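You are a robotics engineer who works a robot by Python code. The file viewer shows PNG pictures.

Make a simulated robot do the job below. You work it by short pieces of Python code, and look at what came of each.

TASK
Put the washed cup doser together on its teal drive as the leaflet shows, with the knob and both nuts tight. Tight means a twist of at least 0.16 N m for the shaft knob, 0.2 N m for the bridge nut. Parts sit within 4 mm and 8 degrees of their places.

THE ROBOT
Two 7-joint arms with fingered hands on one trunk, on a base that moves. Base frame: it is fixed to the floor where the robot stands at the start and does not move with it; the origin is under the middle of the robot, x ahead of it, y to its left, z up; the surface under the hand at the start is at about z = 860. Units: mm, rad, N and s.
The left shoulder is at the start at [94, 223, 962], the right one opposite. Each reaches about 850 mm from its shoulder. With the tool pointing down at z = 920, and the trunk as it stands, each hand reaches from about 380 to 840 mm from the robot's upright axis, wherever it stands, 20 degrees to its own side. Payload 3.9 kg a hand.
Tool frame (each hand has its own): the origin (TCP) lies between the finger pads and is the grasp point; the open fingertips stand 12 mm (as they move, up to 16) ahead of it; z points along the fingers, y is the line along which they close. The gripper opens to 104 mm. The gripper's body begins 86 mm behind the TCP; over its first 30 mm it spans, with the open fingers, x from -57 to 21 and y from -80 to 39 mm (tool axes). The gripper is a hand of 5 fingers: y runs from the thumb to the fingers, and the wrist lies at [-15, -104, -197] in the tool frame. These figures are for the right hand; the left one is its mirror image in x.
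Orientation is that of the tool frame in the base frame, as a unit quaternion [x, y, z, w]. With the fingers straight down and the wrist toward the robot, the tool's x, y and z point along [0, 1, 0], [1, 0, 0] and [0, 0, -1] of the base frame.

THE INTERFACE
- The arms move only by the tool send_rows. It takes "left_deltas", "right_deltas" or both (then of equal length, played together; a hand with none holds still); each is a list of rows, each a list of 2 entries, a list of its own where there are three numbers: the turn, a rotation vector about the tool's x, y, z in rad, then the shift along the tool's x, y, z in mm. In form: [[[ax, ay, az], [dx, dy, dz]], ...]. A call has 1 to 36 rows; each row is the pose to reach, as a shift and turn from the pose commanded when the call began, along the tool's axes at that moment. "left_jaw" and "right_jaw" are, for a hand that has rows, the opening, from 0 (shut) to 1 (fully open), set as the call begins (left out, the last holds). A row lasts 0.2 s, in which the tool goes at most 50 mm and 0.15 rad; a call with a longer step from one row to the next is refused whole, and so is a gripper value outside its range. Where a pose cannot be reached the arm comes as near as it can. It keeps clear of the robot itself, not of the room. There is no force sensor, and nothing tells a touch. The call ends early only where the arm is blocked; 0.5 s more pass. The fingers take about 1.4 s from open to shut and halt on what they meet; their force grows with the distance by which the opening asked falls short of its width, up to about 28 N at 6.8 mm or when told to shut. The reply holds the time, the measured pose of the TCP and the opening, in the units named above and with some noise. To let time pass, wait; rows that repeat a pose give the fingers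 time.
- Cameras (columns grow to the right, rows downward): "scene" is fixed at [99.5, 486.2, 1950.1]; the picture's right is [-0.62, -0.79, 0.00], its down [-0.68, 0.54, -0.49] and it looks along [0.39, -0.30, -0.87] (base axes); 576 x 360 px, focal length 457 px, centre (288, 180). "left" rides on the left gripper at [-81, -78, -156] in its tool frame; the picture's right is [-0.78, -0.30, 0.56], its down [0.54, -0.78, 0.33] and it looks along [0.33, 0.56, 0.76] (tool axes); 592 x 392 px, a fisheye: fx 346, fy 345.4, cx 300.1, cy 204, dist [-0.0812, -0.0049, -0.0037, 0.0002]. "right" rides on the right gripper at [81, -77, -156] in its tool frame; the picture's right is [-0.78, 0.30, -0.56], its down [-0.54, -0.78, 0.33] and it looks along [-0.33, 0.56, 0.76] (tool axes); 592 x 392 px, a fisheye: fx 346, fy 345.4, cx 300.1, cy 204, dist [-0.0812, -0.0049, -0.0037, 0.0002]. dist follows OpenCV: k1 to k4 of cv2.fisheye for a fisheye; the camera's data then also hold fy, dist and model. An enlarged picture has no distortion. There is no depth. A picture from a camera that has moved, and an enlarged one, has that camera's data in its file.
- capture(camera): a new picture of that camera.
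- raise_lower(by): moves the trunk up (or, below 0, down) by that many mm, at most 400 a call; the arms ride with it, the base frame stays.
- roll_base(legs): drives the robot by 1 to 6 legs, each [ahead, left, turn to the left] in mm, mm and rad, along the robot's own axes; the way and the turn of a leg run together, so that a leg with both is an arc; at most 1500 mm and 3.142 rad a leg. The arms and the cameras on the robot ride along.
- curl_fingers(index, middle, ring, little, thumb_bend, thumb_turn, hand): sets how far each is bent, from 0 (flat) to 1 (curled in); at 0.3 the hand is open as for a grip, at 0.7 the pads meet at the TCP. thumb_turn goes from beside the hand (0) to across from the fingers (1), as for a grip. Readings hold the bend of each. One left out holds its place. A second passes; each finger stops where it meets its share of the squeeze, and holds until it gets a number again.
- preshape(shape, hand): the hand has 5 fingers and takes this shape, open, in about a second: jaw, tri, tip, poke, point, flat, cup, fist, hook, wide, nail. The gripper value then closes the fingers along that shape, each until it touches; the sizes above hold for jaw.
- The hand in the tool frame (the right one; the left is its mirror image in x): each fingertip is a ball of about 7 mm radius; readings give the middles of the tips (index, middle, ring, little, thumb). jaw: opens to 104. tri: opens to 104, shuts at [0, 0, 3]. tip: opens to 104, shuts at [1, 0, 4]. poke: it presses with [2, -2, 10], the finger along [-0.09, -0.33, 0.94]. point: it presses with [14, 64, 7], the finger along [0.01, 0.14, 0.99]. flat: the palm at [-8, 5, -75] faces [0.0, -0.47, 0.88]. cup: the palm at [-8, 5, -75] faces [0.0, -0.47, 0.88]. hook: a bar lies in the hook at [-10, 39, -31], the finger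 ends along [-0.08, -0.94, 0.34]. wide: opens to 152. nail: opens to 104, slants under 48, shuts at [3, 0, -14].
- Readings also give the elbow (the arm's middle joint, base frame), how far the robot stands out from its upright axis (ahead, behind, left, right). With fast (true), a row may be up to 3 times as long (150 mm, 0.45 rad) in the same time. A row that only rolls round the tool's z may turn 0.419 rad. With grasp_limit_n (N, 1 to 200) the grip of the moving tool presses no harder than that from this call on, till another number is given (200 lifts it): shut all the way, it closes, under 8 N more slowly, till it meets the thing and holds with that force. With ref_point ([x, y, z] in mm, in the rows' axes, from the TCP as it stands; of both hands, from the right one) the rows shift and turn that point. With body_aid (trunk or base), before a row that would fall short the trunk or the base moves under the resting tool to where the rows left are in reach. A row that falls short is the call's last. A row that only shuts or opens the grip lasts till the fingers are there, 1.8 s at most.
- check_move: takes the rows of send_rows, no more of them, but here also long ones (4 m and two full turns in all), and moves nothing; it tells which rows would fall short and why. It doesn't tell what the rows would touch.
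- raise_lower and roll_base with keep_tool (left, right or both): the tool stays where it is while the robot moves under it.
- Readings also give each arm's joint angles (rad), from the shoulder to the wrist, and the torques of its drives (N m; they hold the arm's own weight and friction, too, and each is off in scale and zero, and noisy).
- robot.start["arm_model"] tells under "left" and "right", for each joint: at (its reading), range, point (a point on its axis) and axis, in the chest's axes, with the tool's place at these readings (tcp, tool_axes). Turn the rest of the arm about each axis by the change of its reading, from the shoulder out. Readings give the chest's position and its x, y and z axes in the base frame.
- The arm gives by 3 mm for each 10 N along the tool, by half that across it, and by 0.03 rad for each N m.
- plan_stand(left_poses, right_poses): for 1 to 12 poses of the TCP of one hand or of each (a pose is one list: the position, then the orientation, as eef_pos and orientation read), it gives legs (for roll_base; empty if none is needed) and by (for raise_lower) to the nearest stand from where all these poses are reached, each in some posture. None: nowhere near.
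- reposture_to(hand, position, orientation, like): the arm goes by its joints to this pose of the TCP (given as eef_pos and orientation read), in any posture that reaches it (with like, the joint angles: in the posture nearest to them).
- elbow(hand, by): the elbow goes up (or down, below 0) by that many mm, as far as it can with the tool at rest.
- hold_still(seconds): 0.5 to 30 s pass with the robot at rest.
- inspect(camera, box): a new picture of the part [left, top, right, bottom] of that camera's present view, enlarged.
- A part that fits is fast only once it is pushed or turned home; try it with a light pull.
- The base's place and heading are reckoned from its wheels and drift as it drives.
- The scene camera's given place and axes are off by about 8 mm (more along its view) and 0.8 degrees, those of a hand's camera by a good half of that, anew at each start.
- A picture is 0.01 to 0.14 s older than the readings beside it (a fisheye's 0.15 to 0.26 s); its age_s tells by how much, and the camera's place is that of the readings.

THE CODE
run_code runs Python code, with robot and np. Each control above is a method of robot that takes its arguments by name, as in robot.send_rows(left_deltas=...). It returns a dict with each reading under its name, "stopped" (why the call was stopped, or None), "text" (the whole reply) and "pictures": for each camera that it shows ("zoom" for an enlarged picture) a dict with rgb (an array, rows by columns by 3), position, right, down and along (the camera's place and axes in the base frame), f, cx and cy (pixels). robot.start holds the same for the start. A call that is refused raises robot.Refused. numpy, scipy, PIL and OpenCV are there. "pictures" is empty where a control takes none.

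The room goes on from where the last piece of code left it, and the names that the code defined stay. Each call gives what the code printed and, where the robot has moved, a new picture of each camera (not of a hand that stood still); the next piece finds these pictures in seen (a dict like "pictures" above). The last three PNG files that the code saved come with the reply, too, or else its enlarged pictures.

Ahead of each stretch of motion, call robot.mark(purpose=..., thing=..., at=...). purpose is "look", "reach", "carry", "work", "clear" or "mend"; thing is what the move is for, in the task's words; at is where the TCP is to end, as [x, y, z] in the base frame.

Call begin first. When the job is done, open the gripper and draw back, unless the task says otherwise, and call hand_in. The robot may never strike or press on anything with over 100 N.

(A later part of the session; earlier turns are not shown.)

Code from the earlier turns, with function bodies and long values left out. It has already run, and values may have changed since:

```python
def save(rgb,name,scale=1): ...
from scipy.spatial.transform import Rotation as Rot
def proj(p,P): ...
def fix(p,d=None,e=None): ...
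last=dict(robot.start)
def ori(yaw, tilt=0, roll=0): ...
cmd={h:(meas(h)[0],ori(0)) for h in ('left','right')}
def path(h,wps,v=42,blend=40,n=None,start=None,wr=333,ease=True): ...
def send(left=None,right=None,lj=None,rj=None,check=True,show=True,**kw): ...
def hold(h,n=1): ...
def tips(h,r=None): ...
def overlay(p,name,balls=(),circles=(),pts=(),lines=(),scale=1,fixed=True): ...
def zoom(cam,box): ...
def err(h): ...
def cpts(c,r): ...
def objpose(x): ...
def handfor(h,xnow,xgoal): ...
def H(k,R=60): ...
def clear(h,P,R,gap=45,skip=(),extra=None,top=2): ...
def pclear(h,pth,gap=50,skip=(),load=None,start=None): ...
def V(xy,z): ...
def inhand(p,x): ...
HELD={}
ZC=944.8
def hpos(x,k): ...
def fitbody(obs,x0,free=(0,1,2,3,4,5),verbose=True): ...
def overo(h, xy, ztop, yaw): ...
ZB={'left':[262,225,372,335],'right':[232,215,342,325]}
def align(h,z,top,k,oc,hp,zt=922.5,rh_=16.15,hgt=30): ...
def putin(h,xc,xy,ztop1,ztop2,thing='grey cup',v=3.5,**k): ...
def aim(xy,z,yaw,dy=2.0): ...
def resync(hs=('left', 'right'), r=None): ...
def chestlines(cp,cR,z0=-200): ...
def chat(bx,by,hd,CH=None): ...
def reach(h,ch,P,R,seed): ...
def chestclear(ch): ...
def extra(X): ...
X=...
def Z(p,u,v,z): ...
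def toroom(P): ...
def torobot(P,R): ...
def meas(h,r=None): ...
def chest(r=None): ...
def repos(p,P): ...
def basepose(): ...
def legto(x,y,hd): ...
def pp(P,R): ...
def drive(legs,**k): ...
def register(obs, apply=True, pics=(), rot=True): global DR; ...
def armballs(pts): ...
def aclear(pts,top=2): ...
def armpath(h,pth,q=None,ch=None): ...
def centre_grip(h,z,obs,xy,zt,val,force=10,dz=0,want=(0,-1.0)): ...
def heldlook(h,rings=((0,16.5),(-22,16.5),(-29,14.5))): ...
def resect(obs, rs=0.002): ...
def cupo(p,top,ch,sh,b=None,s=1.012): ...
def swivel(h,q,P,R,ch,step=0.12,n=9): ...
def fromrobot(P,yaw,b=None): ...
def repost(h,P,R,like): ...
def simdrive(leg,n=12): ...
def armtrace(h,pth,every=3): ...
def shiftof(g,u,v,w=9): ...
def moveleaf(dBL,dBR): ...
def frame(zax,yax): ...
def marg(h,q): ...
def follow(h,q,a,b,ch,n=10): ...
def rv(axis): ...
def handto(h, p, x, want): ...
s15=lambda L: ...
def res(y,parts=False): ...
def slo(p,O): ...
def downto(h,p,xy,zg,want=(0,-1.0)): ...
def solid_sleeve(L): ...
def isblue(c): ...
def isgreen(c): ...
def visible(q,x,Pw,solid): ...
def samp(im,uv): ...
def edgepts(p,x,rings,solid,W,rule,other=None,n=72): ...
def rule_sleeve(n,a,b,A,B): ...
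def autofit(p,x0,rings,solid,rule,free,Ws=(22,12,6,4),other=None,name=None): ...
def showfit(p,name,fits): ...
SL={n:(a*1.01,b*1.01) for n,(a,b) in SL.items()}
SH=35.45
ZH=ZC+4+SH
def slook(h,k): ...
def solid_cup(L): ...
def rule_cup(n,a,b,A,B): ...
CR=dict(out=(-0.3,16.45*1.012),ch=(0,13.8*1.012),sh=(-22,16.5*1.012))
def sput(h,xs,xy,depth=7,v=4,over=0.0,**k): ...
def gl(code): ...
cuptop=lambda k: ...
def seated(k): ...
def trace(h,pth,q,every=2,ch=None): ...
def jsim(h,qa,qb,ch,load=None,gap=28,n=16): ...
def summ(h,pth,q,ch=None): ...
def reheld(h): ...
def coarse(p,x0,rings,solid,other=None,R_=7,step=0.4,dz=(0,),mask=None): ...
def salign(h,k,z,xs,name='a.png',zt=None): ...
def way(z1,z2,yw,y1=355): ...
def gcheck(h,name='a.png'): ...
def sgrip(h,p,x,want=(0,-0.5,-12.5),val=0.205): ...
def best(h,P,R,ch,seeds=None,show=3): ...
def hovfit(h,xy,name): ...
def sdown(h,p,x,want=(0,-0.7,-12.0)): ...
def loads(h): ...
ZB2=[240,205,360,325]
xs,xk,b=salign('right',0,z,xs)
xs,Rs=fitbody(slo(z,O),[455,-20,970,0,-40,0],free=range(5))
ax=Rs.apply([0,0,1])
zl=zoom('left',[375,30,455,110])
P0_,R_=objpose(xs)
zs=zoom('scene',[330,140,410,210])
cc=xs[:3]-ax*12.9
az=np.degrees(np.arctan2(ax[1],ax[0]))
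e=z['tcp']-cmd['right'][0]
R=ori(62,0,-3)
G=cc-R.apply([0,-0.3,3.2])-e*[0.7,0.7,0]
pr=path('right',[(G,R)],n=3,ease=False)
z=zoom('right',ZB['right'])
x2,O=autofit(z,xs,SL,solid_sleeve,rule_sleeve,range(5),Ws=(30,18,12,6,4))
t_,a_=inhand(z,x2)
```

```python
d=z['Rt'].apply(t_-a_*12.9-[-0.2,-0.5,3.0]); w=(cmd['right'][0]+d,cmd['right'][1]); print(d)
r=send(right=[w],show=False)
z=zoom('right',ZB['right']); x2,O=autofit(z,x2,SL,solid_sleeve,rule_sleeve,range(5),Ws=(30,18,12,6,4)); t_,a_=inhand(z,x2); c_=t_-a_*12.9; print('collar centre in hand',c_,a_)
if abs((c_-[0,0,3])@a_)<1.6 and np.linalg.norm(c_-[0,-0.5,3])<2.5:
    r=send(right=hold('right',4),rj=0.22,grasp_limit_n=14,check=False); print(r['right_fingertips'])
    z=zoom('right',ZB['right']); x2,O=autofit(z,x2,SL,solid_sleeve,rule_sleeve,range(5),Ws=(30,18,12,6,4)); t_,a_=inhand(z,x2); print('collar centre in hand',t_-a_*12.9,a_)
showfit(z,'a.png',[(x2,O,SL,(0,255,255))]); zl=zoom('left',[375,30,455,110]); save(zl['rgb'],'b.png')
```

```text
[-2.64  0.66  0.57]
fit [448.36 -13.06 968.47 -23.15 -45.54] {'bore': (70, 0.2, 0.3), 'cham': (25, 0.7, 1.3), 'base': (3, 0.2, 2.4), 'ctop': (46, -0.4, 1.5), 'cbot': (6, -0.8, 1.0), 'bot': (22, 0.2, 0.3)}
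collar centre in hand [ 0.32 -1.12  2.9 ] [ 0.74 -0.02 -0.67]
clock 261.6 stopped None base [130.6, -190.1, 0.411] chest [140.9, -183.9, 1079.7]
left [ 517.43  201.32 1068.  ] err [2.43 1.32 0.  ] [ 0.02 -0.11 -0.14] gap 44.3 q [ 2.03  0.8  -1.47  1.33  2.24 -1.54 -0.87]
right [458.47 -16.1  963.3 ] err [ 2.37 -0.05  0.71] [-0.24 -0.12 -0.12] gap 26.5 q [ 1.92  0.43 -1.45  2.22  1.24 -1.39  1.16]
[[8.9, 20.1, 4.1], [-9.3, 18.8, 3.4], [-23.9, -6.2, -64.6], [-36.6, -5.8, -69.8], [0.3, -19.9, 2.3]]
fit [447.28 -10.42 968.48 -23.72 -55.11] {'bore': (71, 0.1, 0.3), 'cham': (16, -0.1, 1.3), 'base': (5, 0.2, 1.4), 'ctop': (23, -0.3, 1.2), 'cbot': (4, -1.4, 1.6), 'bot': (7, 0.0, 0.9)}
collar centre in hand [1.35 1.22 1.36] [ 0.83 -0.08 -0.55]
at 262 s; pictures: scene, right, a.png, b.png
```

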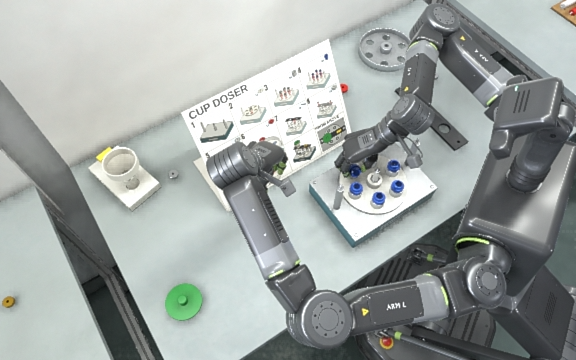

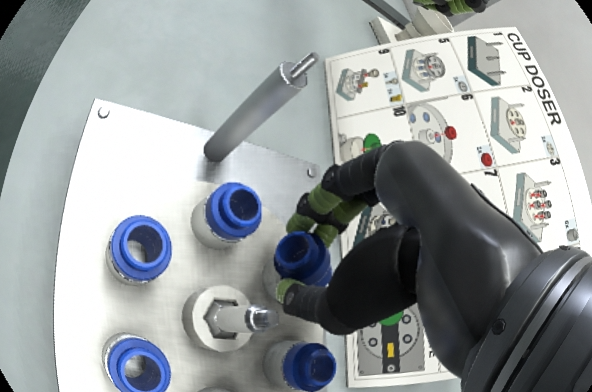

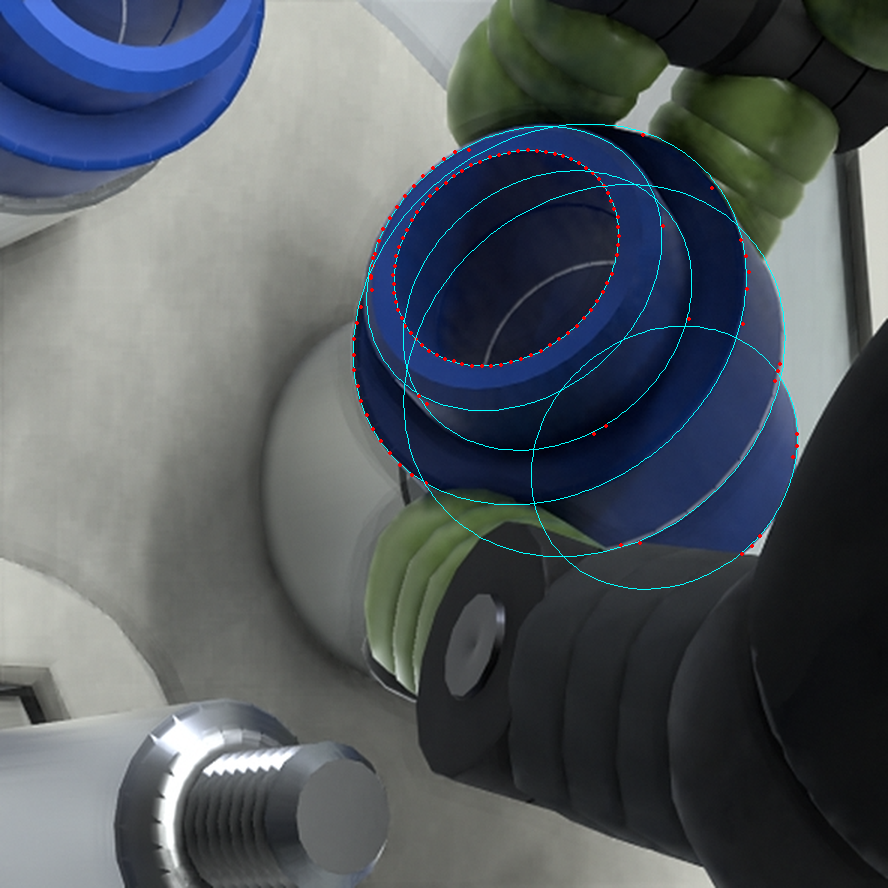

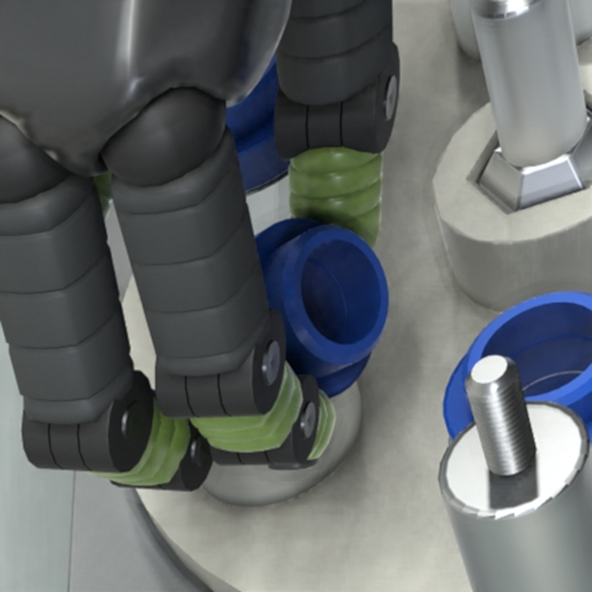

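```python
HELD['right']=inhand(z,x2); p0,R0=cmd['right']
w=overo('right',H(0),ZH+3,47); print(w[0],clear('right',w[0]-[0,0,11],w[1],42,skip=('c0',),top=3))
Rm=R0*Rot.from_rotvec((R0.inv()*w[1]).as_rotvec()*0.5)
pr=path('right',[(p0+[0,0,14],R0),(V((466,-20),981),Rm),w],blend=[8,30],v=42)
pclear('right',pr,27,load=loads('right')); print(summ('right',pr,last['right_joint angles']))
robot.mark(purpose='mend',thing='blue sleeve',at=w[0].tolist())
r=send(right=pr); print(r['right_fingertips'])
def slook(h,k,box=None):
    z=zoom(h,box or ZB[h]); top=z['tcp']+z['Rt'].apply(HELD[h][0]); ax=z['Rt'].apply(HELD[h][1]); rv_=np.degrees(np.cross([0,0,1.],ax))
    x,O=autofit(z,[*top,rv_[0],rv_[1],0],SL,solid_sleeve,rule_sleeve,range(5)); print('in hand',inhand(z,x))
    return z,x,O
z,xs,Os=slook('right',0,ZB2); xs,xk,b=salign('right',0,z,xs); zl=zoom('left',[365,20,465,120]); save(zl['rgb'],'b.png',scale=1.5)
```

```text
[470.03 -24.29 974.07] [(7.6, 's5'), (12.6, 'sc5'), (19.0, 'hub')]
right 12 rows, clear [(1.4, 'c0', 0), (9.5, 'shaft', 0), (14.3, 'sc1', 0), (18.5, 's1', 0)]
(array([ 1.41,  0.87, -1.22,  2.18,  1.55, -0.72,  1.19]), array([ 550., -507., 1016.]), 0, (89, 'nutR', 11), np.float64(1.39))
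clock 265.3 stopped None base [130.6, -190.1, 0.411] chest [142.6, -184.3, 1080.6]
left [ 517.63  200.82 1069.4 ] err [2.63 0.82 1.4 ] [ 0.14 -0.09 -0.14] gap 44.3 q [ 2.03  0.8  -1.47  1.33  2.24 -1.54 -0.87]
right [471.07 -25.42 974.6 ] err [ 1.04 -1.13  0.53] [0.18 0.15 0.01] gap 26.3 q [ 1.42  0.88 -1.23  2.19  1.56 -0.7   1.18]
[[8.3, 20.3, 4.2], [-9.3, 18.8, 3.4], [-25.0, -5.2, -64.9], [-36.6, -5.8, -69.8], [0.0, -19.5, 2.4]]
fit [471.74 -24.12 989.59   0.44   1.18] {'bore': (72, -0.1, 0.2), 'cham': (17, 0.8, 1.1), 'base': (35, 1.1, 1.0), 'ctop': (25, -1.1, 1.0), 'cbot': (3, -2.3, 0.8), 'bot': (4, -0.5, 1.0)}
in hand (array([12.28,  0.24, -6.97]), array([ 0.82, -0.07, -0.56]))
fit [471.73 -24.07 989.52   0.42   1.2 ] {'bore': (72, -0.1, 0.2), 'cham': (18, 0.6, 1.5), 'base': (35, 1.1, 0.9), 'ctop': (25, -1.1, 0.9), 'cbot': (3, -2.4, 0.8), 'bot': (4, -0.5, 1.0)}
coarse [0.68 1.4  6.6  0.  ]
fit [470.66 -15.74 944.8    0.     0.  ] {'out': (7, -0.2, 1.2), 'ch': (9, 0.7, 1.7)}
bottom [470.99 -23.81 954.08] cup [470.66 -15.74] corr [-0.33  8.07] gap 9.3 | cup by size [470.75 -16.81 946.81] corr [-0.24  7.  ]
at 265 s; pictures: scene, right, a.png, b.png
```

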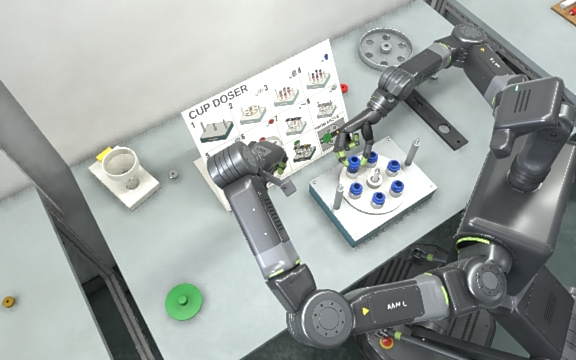

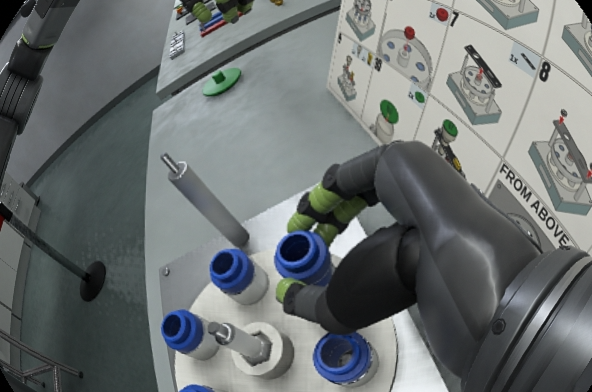

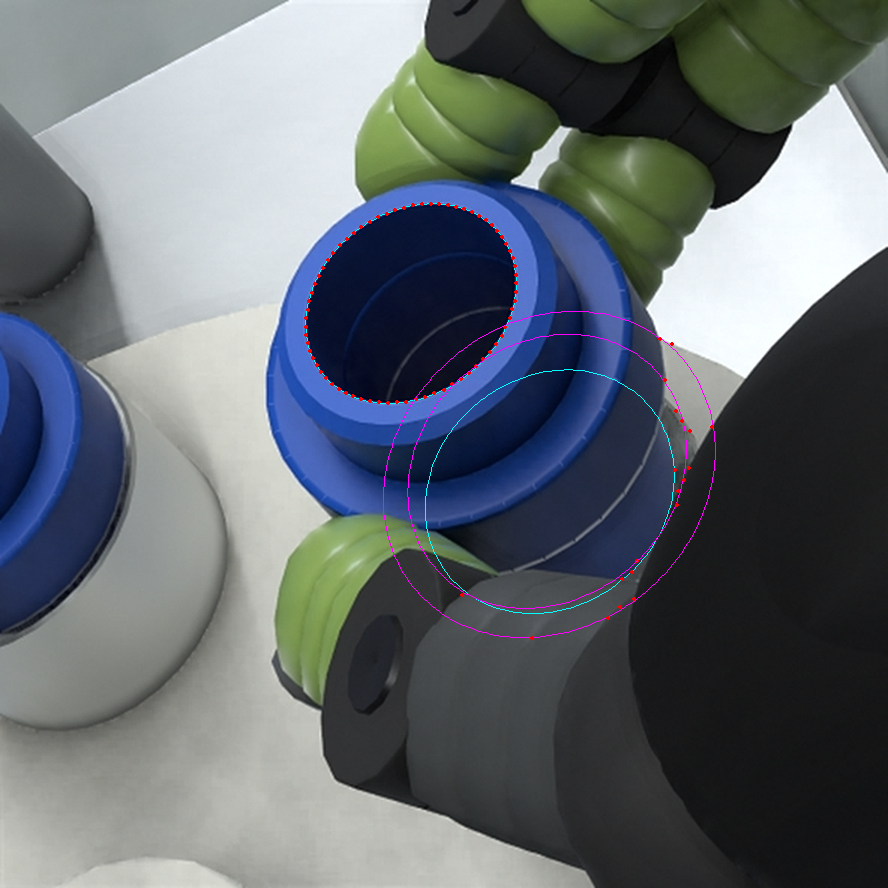

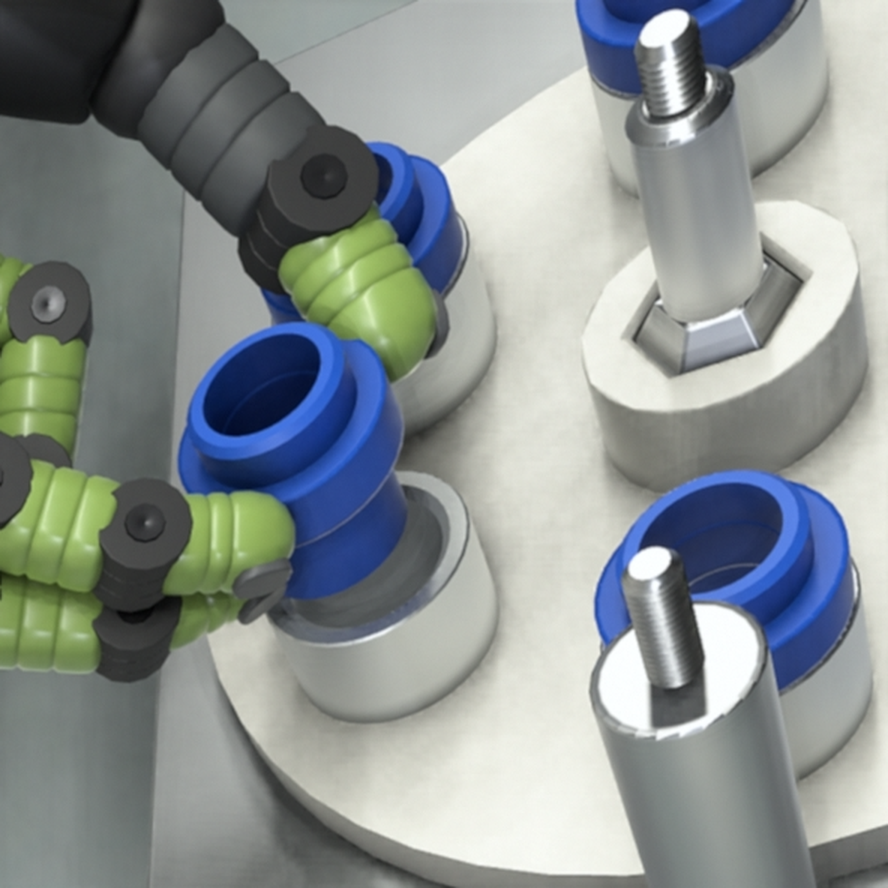

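```python
zw=zoom('right',[150,140,400,390]); save(zw['rgb'],'a.png',scale=1.5)
zlw=zoom('left',[370,0,570,200]); save(zlw['rgb'],'b.png',scale=1.5)
print([(n,(proj(fix(zw),X[n])*1.5).round(),(proj(fix(zlw),X[n])*1.5).round()) for n in ('shaft','studL','sNL','sFL')])
```

```text
[('shaft', array([291., 591.]), array([204., 395.])), ('studL', array([136.,  56.]), array([199., 569.])), ('sNL', array([138., 417.]), array([510., 702.])), ('sFL', array([628., 158.]), array([ 49., 766.]))]
at 265 s; pictures: a.png, b.png
```

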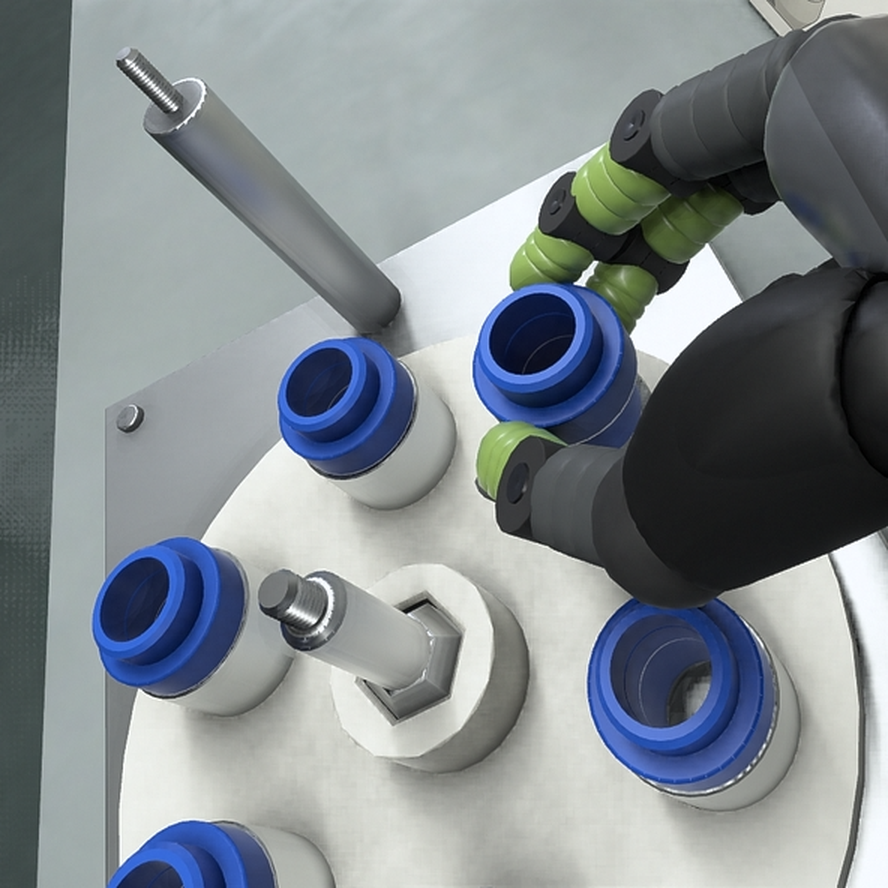

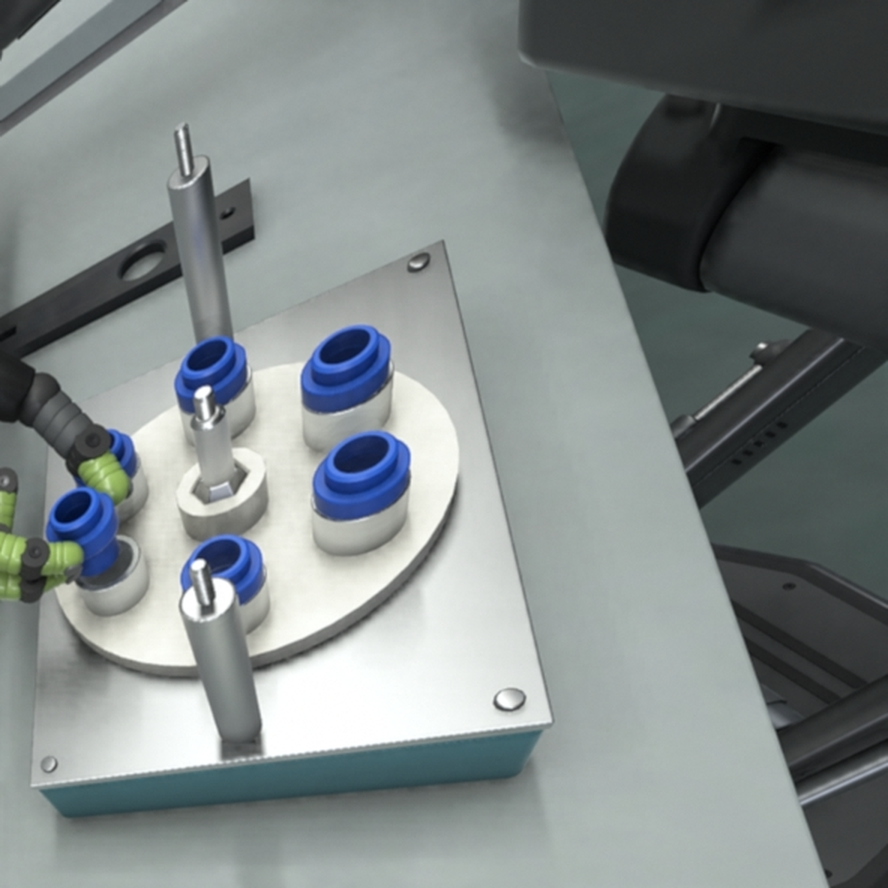

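```python
p15=lambda u,v:(u/1.5,v/1.5)
offr=resect([(zw,X['shaft'],p15(276,590)),(zw,X['studL'],p15(124,56)),(zw,X['sNL'],p15(128,417))]+[(zw,(V(H(k),ZC-22),16.6),s15(pp_)) for k,pp_ in ((1,[(456,430),(440,480),(400,508),(365,507)]),(5,[(800,720),(780,775),(730,809),(690,805)]),(2,[(290,665),(262,705),(225,716),(190,710)]))])
offl=resect([(zl,X['shaft'],p15(667,31)),(zl,X['studL'],p15(652,565)),(zlw,X['sNL'],p15(510,698)),(zlw,X['sFL'],p15(49,764)),(zlw,X['sNR'],p15(419,261)),(zlw,X['studR'],p15(181,127))])
LO=dict(bore=s15([(203,410),(220,365),(265,337),(305,337),(322,365),(305,405),(265,430),(222,432)]),ctop=s15([(180,465),(186,425),(392,395),(375,445),(330,485),(290,500)]),bot=s15([(405,510),(395,550),(360,582),(310,598),(283,592)]),cbot=s15([(400,450),(375,495),(330,528),(298,541)]))
xs[:3]+=offr; xs,Os=autofit(z,xs,SL,solid_sleeve,rule_sleeve,range(5),Ws=(10,6,4))
xl_,Ol=autofit(zl,xs,SL,solid_sleeve,rule_sleeve,(0,1),Ws=(14,8,4))
xj,_=fitbody(slo(z,Os)+slo(zl,Ol),xs,free=range(5),verbose=False); print('joint',xj)
xk,_=fitbody([(zl,(0,0,-0.3),16.6,s15([(400,472),(440,480),(465,505),(468,540),(445,590),(400,622),(350,640),(300,640),(272,615)])),(zl,(0,0,-22),16.6,s15([(497,600),(480,665),(430,708),(370,721),(320,708),(298,675)]))],[*H(0),ZC,0,0,0],free=(0,1))
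for x_ in (xs,xl_,xj):
    b=x_[:3]+objpose(x_)[1].apply([0,0,-SH]); print('bottom',b,'corr',xk[:2]-b[:2])
showfit(zl,'a.png',[(xj,Ol,SL,(0,255,255)),(xk,{'out':[(0,0)],'sh':[(0,0)]},CR,(255,0,255))])
```

```text
camera offset [ 2.27 -1.6  -0.62] [-0.08 -0.07 -0.  ] [[-1, -1], [0, -1], [0, -1], [1, -1, -2, -1], [2, -1, 0, 1], [-1, 0, -3, 5]]
camera offset [-0.21  1.21 -0.09] [ 0.01 -0.08  0.01] [[0, -1], [0, 0], [0, 1], [0, 0], [-1, 1], [0, 0]]
fit [474.2  -25.89 988.72   0.32   1.11] {'bore': (72, -0.1, 0.2), 'cham': (18, 0.6, 1.5), 'base': (35, 1.1, 0.9), 'ctop': (25, -1.1, 0.9), 'cbot': (3, -2.3, 0.6), 'bot': (4, -0.5, 1.1)}
fit [473.67 -21.06 988.72   0.32   1.11] {'bore': (72, -0.2, 0.4), 'cham': (32, 0.1, 1.7), 'base': (32, 0.8, 1.0), 'ctop': (19, -0.3, 1.0), 'cbot': (11, -0.9, 0.5), 'bot': (33, -0.3, 0.5)}
joint [473.98 -24.   986.09   0.75   0.92   0.  ]
fit [470.36 -22.83 944.8    0.     0.     0.  ] res [[-1, -1, 0, 0, 2, -1, -2, -1, -2], [-1, 1, 2, -1, 0, 2]]
bottom [473.51 -25.69 953.28] corr [-3.15  2.87]
bottom [472.98 -20.86 953.28] corr [-2.62 -1.97]
bottom [473.41 -23.54 950.65] corr [-3.05  0.71]
at 265 s; pictures: a.png
```

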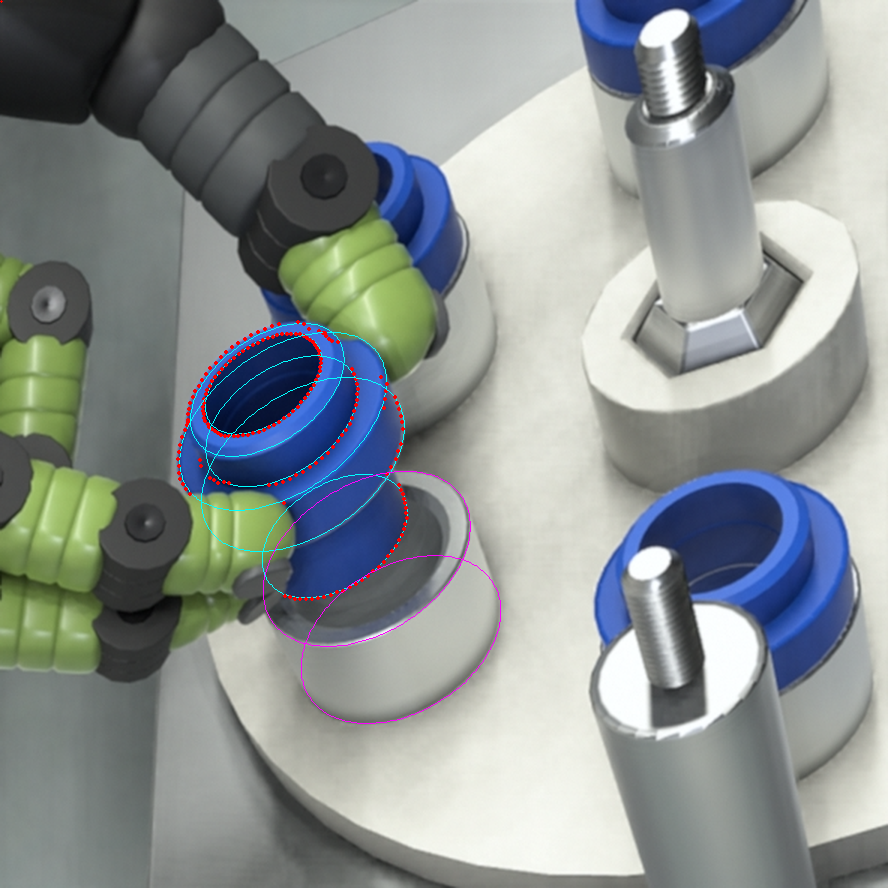

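```python
w=handfor('right',xj,[xk[0]-0.2,xk[1],ZC+36+1.5,0,0,0]); print(w[0]-cmd['right'][0])
robot.mark(purpose='carry',thing='blue sleeve',at=w[0].tolist())
r=send(right=[(w[0]+[0,0,2],w[1]),w],show=False); print(err('right'))
def track(pold,pnew,uv,w=10,R_=25):
    # follow a landmark from one enlarged picture to the next by template matching
    import cv2
    a=pold['rgb'].astype(np.float32); b_=pnew['rgb'].astype(np.float32); u,v=int(round(uv[0])),int(round(uv[1]))
    T_=a[v-w:v+w+1,u-w:u+w+1]; u0,v0=max(u-w-R_,0),max(v-w-R_,0); M=cv2.matchTemplate(b_[v0:v+w+R_+1,u0:u+w+R_+1],T_,cv2.TM_CCOEFF_NORMED); j,i=np.unravel_index(M.argmax(),M.shape)
    f=lambda m,c,p_:0.5*(m-p_)/(m-2*c+p_) if (m-2*c+p_)<0 else 0
    du=f(M[j,i-1],M[j,i],M[j,i+1]) if 0<i<M.shape[1]-1 else 0; dv=f(M[j-1,i],M[j,i],M[j+1,i]) if 0<j<M.shape[0]-1 else 0
    return (u0+i+w+du+uv[0]-u,v0+j+w+dv+uv[1]-v)
zw0,zl0,zlw0=zw,zl,zlw
LM_R=[('shaft',p15(276,590)),('studL',p15(124,56)),('sNL',p15(128,417))]
LM_L=[('shaft',p15(667,31)),('studL',p15(652,565))]; LM_LW=[('sNL',p15(510,698)),('sFL',p15(49,764)),('sNR',p15(419,261)),('studR',p15(181,127))]
def twoview(xs):
    z=zoom('right',ZB2); zw=zoom('right',[150,140,400,390]); zl=zoom('left',[365,20,465,120]); zlw=zoom('left',[370,0,570,200])
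    resect([(zw,X[n],track(zw0,zw,uv,w=8,R_=45)) for n,uv in LM_R])
    resect([(zl,X[n],track(zl0,zl,uv,w=14)) for n,uv in LM_L]+[(zlw,X[n],track(zlw0,zlw,uv,w=8)) for n,uv in LM_LW])
    xa,Os=autofit(z,xs,SL,solid_sleeve,rule_sleeve,range(5),Ws=(25,12,6,4)); xb,Ol=autofit(zl,xs,SL,solid_sleeve,rule_sleeve,(0,1),Ws=(20,10,6,4))
    xj,_=fitbody(slo(z,Os)+slo(zl,Ol),xa,free=range(5),verbose=False); b=xj[:3]+objpose(xj)[1].apply([0,0,-36]); print('joint',xj,'bottom',b,'corr',xk[:2]-b[:2])
    showfit(zl,'a.png',[(xj,Ol,SL,(0,255,255)),(xk,{'out':[(0,0)],'sh':[(0,0)]},CR,(255,0,255))]); save(zl['rgb'],'b.png',scale=1.5); return xj,b
xj,b=twoview([xk[0],xk[1],ZC+36+3,0,0,0])
```

```text
[-3.63  1.02 -3.85]
[ 3.98 -0.84  0.08]
camera offset [ 0.18 -0.69  0.43] [-0.04 -0.01 -0.11] [[-1, 0], [1, 0], [1, 0]]
camera offset [-0.21  1.38 -0.09] [ 0.   -0.08  0.  ] [[0, -1], [0, 0], [0, 1], [0, 0], [-1, 1], [0, 0]]
fit [470.17 -23.27 985.35  -0.3    0.14] {'bore': (72, -0.1, 0.2), 'cham': (17, 0.4, 1.5), 'base': (36, 1.1, 0.9), 'ctop': (24, -1.0, 1.0), 'cbot': (3, -2.1, 0.4), 'bot': (7, -0.2, 0.3)}
fit [470.2  -20.42 983.8    0.     0.  ] {'bore': (72, 0.2, 0.4), 'cham': (29, 0.4, 1.9), 'base': (33, 1.1, 0.8), 'ctop': (19, -0.0, 1.0), 'cbot': (12, -0.6, 0.5), 'bot': (31, -0.2, 0.6)}
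joint [470.03 -21.54 982.89   0.08  -0.22   0.  ] bottom [470.17 -21.49 946.89] corr [ 0.19 -1.34]
at 266 s; pictures: scene, right, a.png, b.png
```

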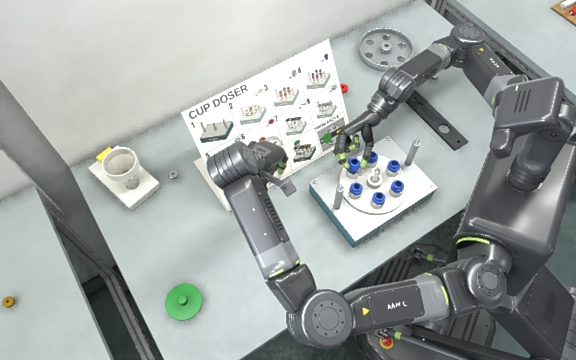

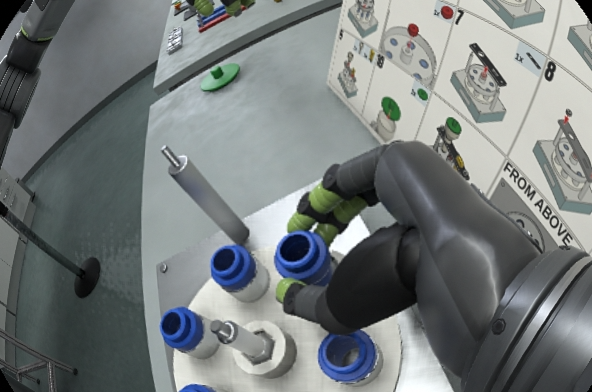

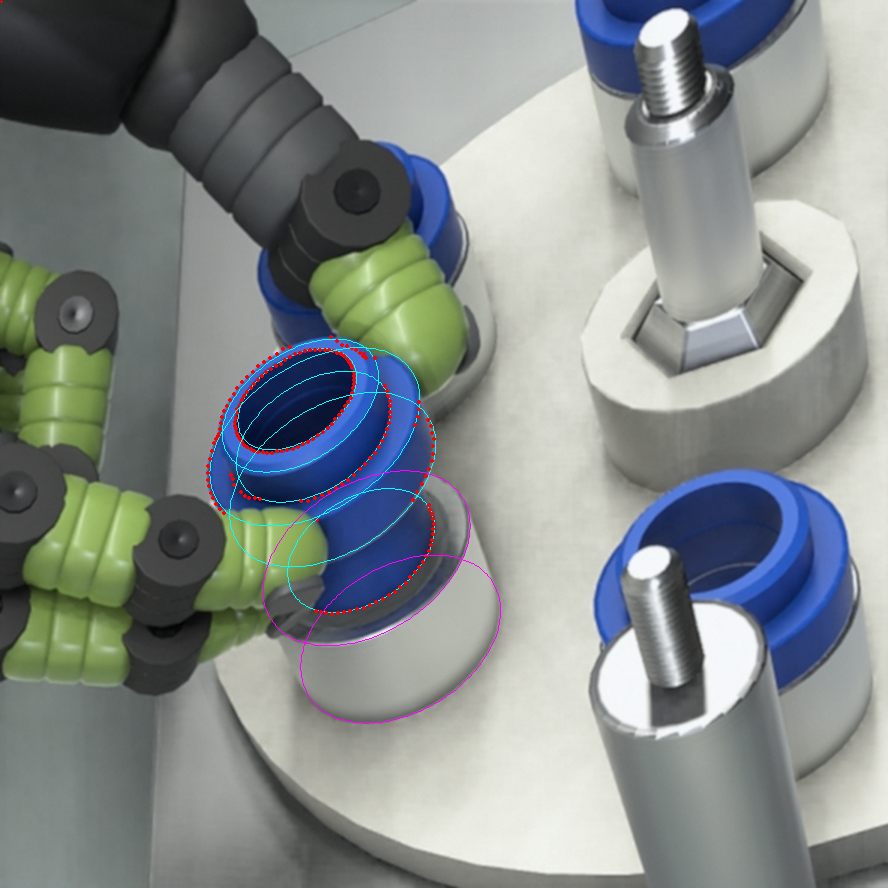

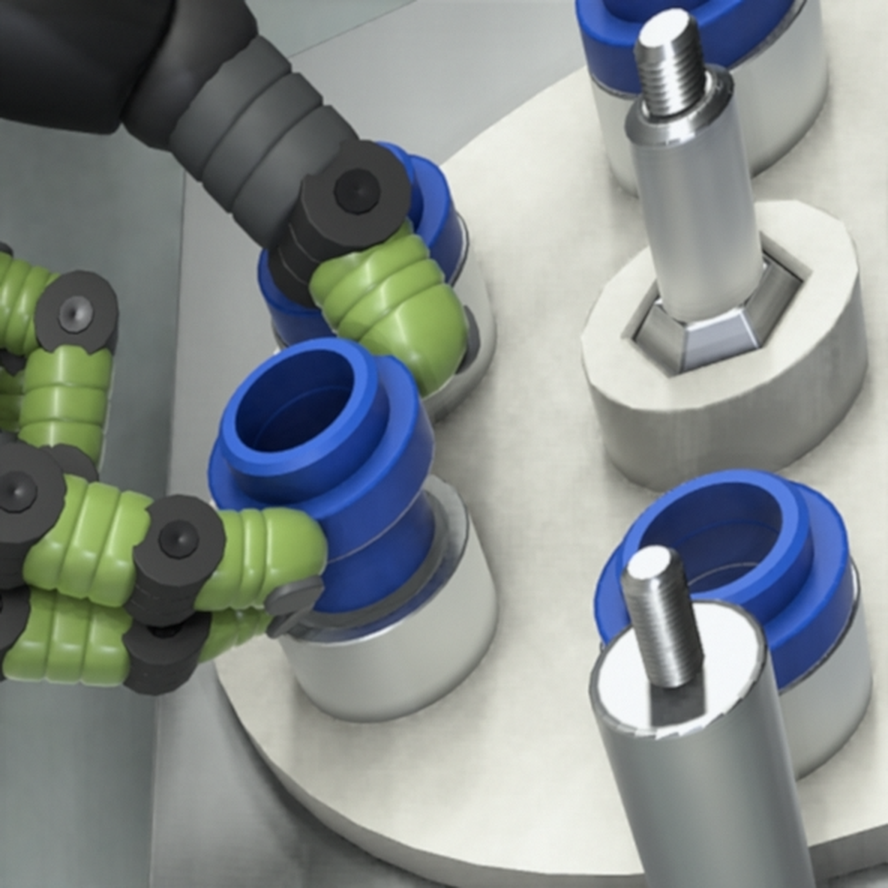

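```python
p0,R0=cmd['right']; w1=(p0+[0.3,-0.9,-0.5],R0); w2=(p0+[0.3,-0.9,-8.0],R0)
robot.mark(purpose='carry',thing='blue sleeve',at=w2[0].tolist())
r=send(right=[w1]+path('right',[w2],v=3,start=w1,ease=False),show=False); print(err('right'),r['right_fingertips'])
xj,b=twoview([xk[0],xk[1],ZC+36-4,0,0,0])
```

```text
[ 2.37 -1.13  2.58] [[9.4, 19.1, 4.0], [-8.0, 18.1, 3.0], [-25.0, -5.2, -64.9], [-36.6, -5.8, -69.8], [0.5, -19.2, 3.7]]
camera offset [ 1.02 -1.71  0.17] [-0.06  0.02 -0.04] [[-1, 0], [1, 0], [0, 1]]
camera offset [0.   1.43 0.08] [-0.01 -0.08  0.01] [[0, -1], [0, 0], [0, 1], [0, -1], [-1, 1], [0, 0]]
fit [469.78 -25.19 979.94   0.02   0.36] {'bore': (72, -0.2, 0.3), 'cham': (16, 1.0, 0.6), 'base': (37, 0.8, 0.9), 'ctop': (28, -1.0, 1.1)}
fit [469.94 -22.96 976.8    0.     0.  ] {'bore': (72, 0.1, 0.5), 'cham': (31, 0.4, 1.7), 'base': (31, 1.3, 0.9), 'ctop': (22, -0.3, 1.3), 'cbot': (11, 0.0, 0.6), 'bot': (3, 3.0, 1.1)}
joint [469.6  -23.09 976.92   1.17   0.42   0.  ] bottom [469.34 -22.36 940.93] corr [ 1.02 -0.47]
at 267 s; pictures: scene, right, a.png, b.png
```

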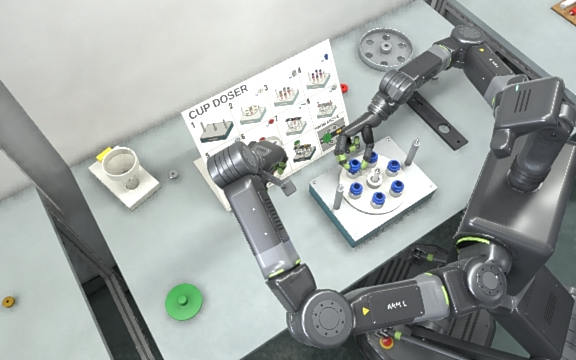

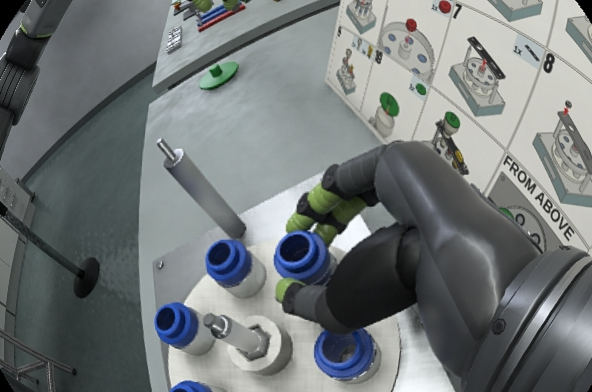

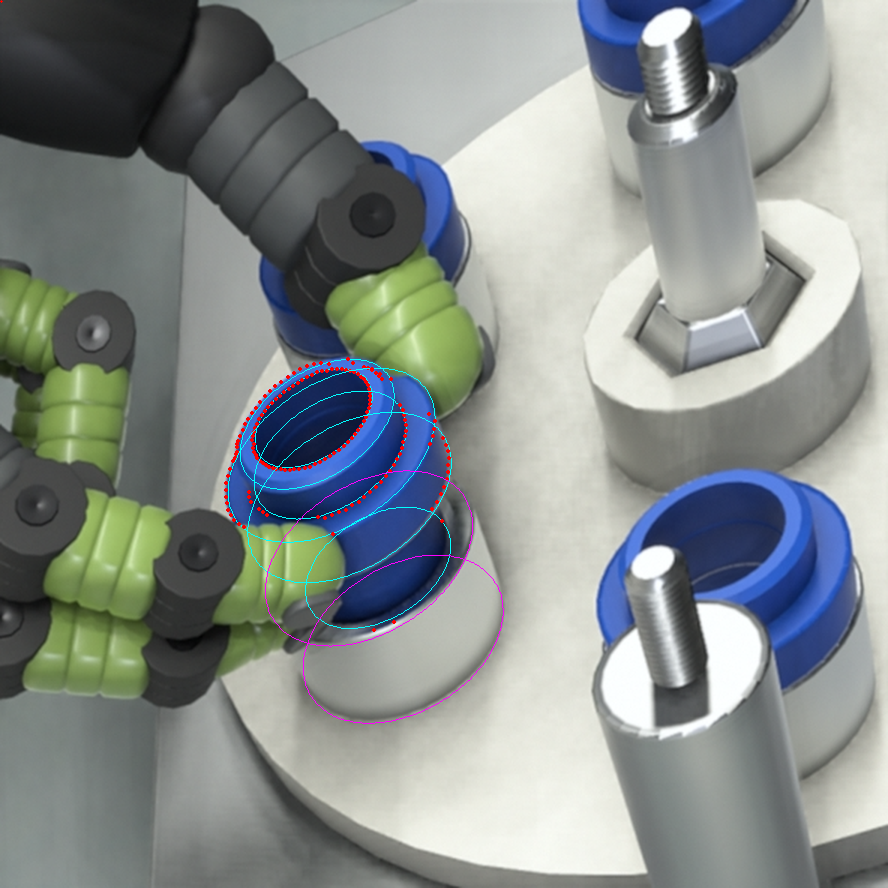

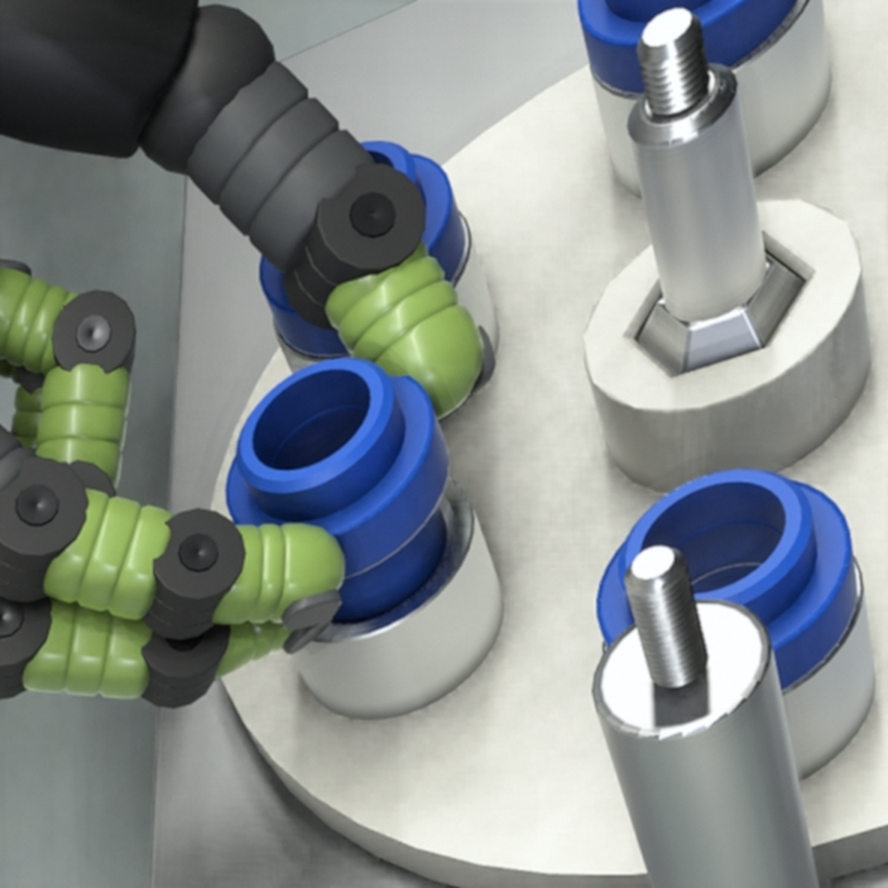

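```python
p0,R0=cmd['right']; w=(p0+[0,0,1.5],R0)
robot.mark(purpose='clear',thing='blue sleeve',at=w[0].tolist())
r=send(right=[w]*3,rj=0.41,show=False); print(r['right_finger_gap'])
zl=zoom('left',[365,0,535,150]); save(zl['rgb'],'b.png',scale=1.5)
z=zoom('right',[150,180,400,392]); save(z['rgb'],'a.png',scale=1.5)
```

```text
40.3
at 269 s; pictures: scene, right, b.png, a.png
```

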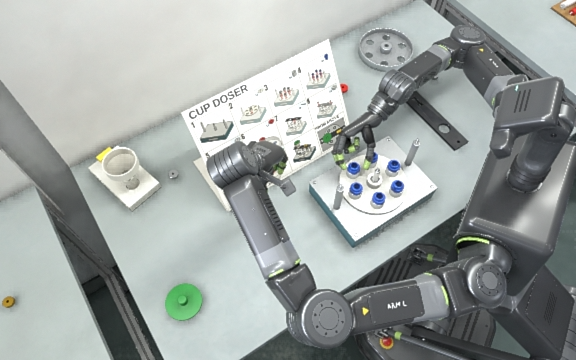

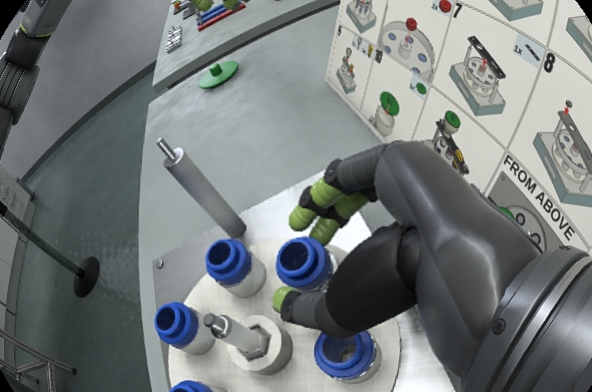

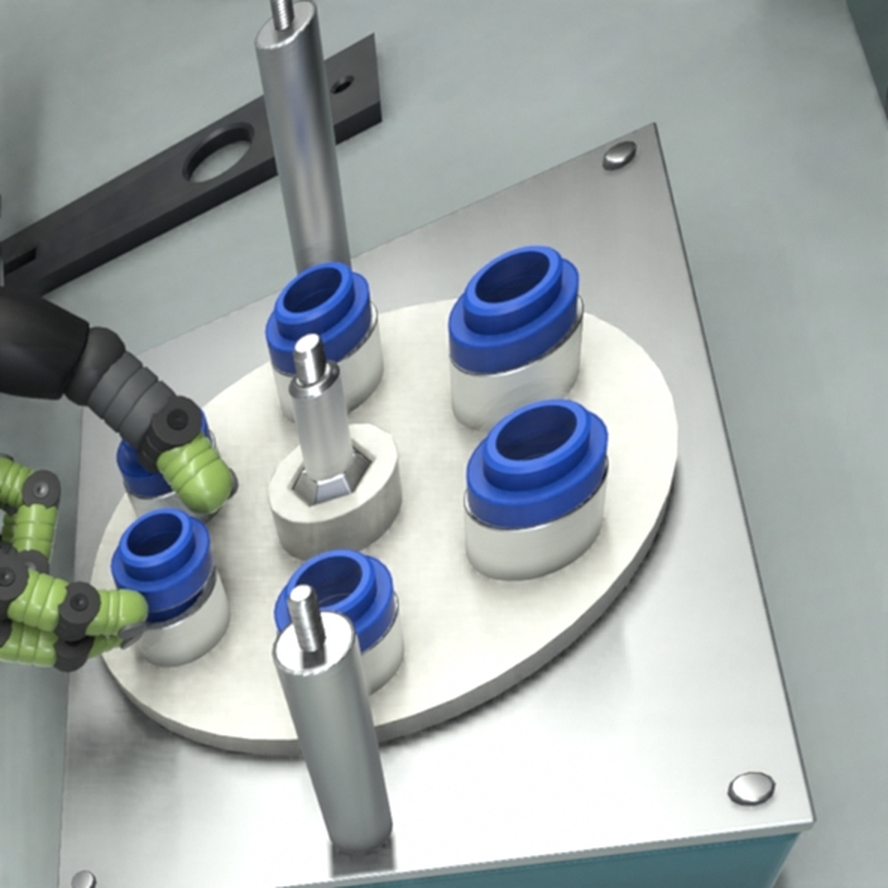

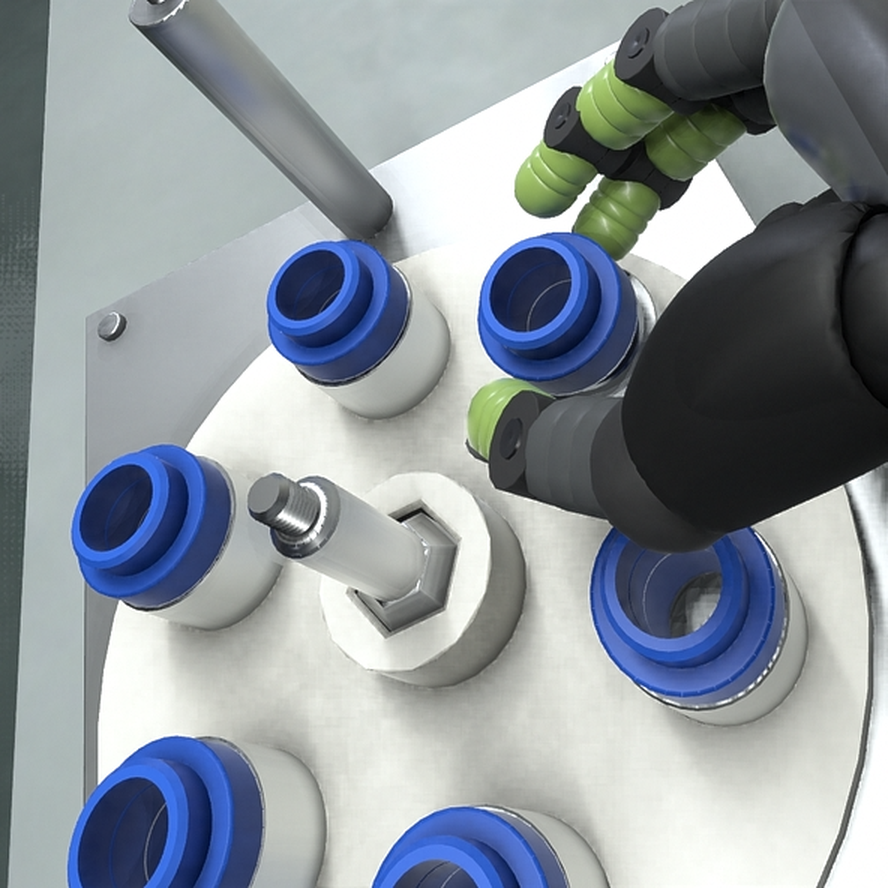

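```python
zl=zoom('left',[375,40,455,110]); save(zl['rgb'],'b.png',scale=1.5)
z=zoom('right',ZB2); save(z['rgb'],'a.png',scale=1.5)
zs=zoom('scene',[330,140,410,210]); save(zs['rgb'],'c.png',scale=1.5)
xa,Os=autofit(z,[*xk[:2],970,0,0,0],SL,solid_sleeve,rule_sleeve,range(5),Ws=(35,25,12,6,4)); print(tips('right')[[0,1,4]],last['right_fingertips'])
```

```text
fit [464.86 -23.97 973.1    2.54  -5.72] {'bore': (72, -0.1, 0.3), 'cham': (23, 0.9, 0.8), 'base': (34, 1.1, 0.7), 'ctop': (40, -0.7, 1.3), 'cbot': (7, -1.5, 1.3)}
[[479.74   0.77 966.09]
 [488.75  -4.21 952.67]
 [447.84 -45.23 964.51]] [[8.5, 27.0, 4.6], [-8.1, 30.1, 3.8], [-25.2, -6.1, -60.8], [-35.6, -7.3, -67.4], [0.5, -28.4, 3.0]]
at 269 s; pictures: b.png, a.png, c.png
```

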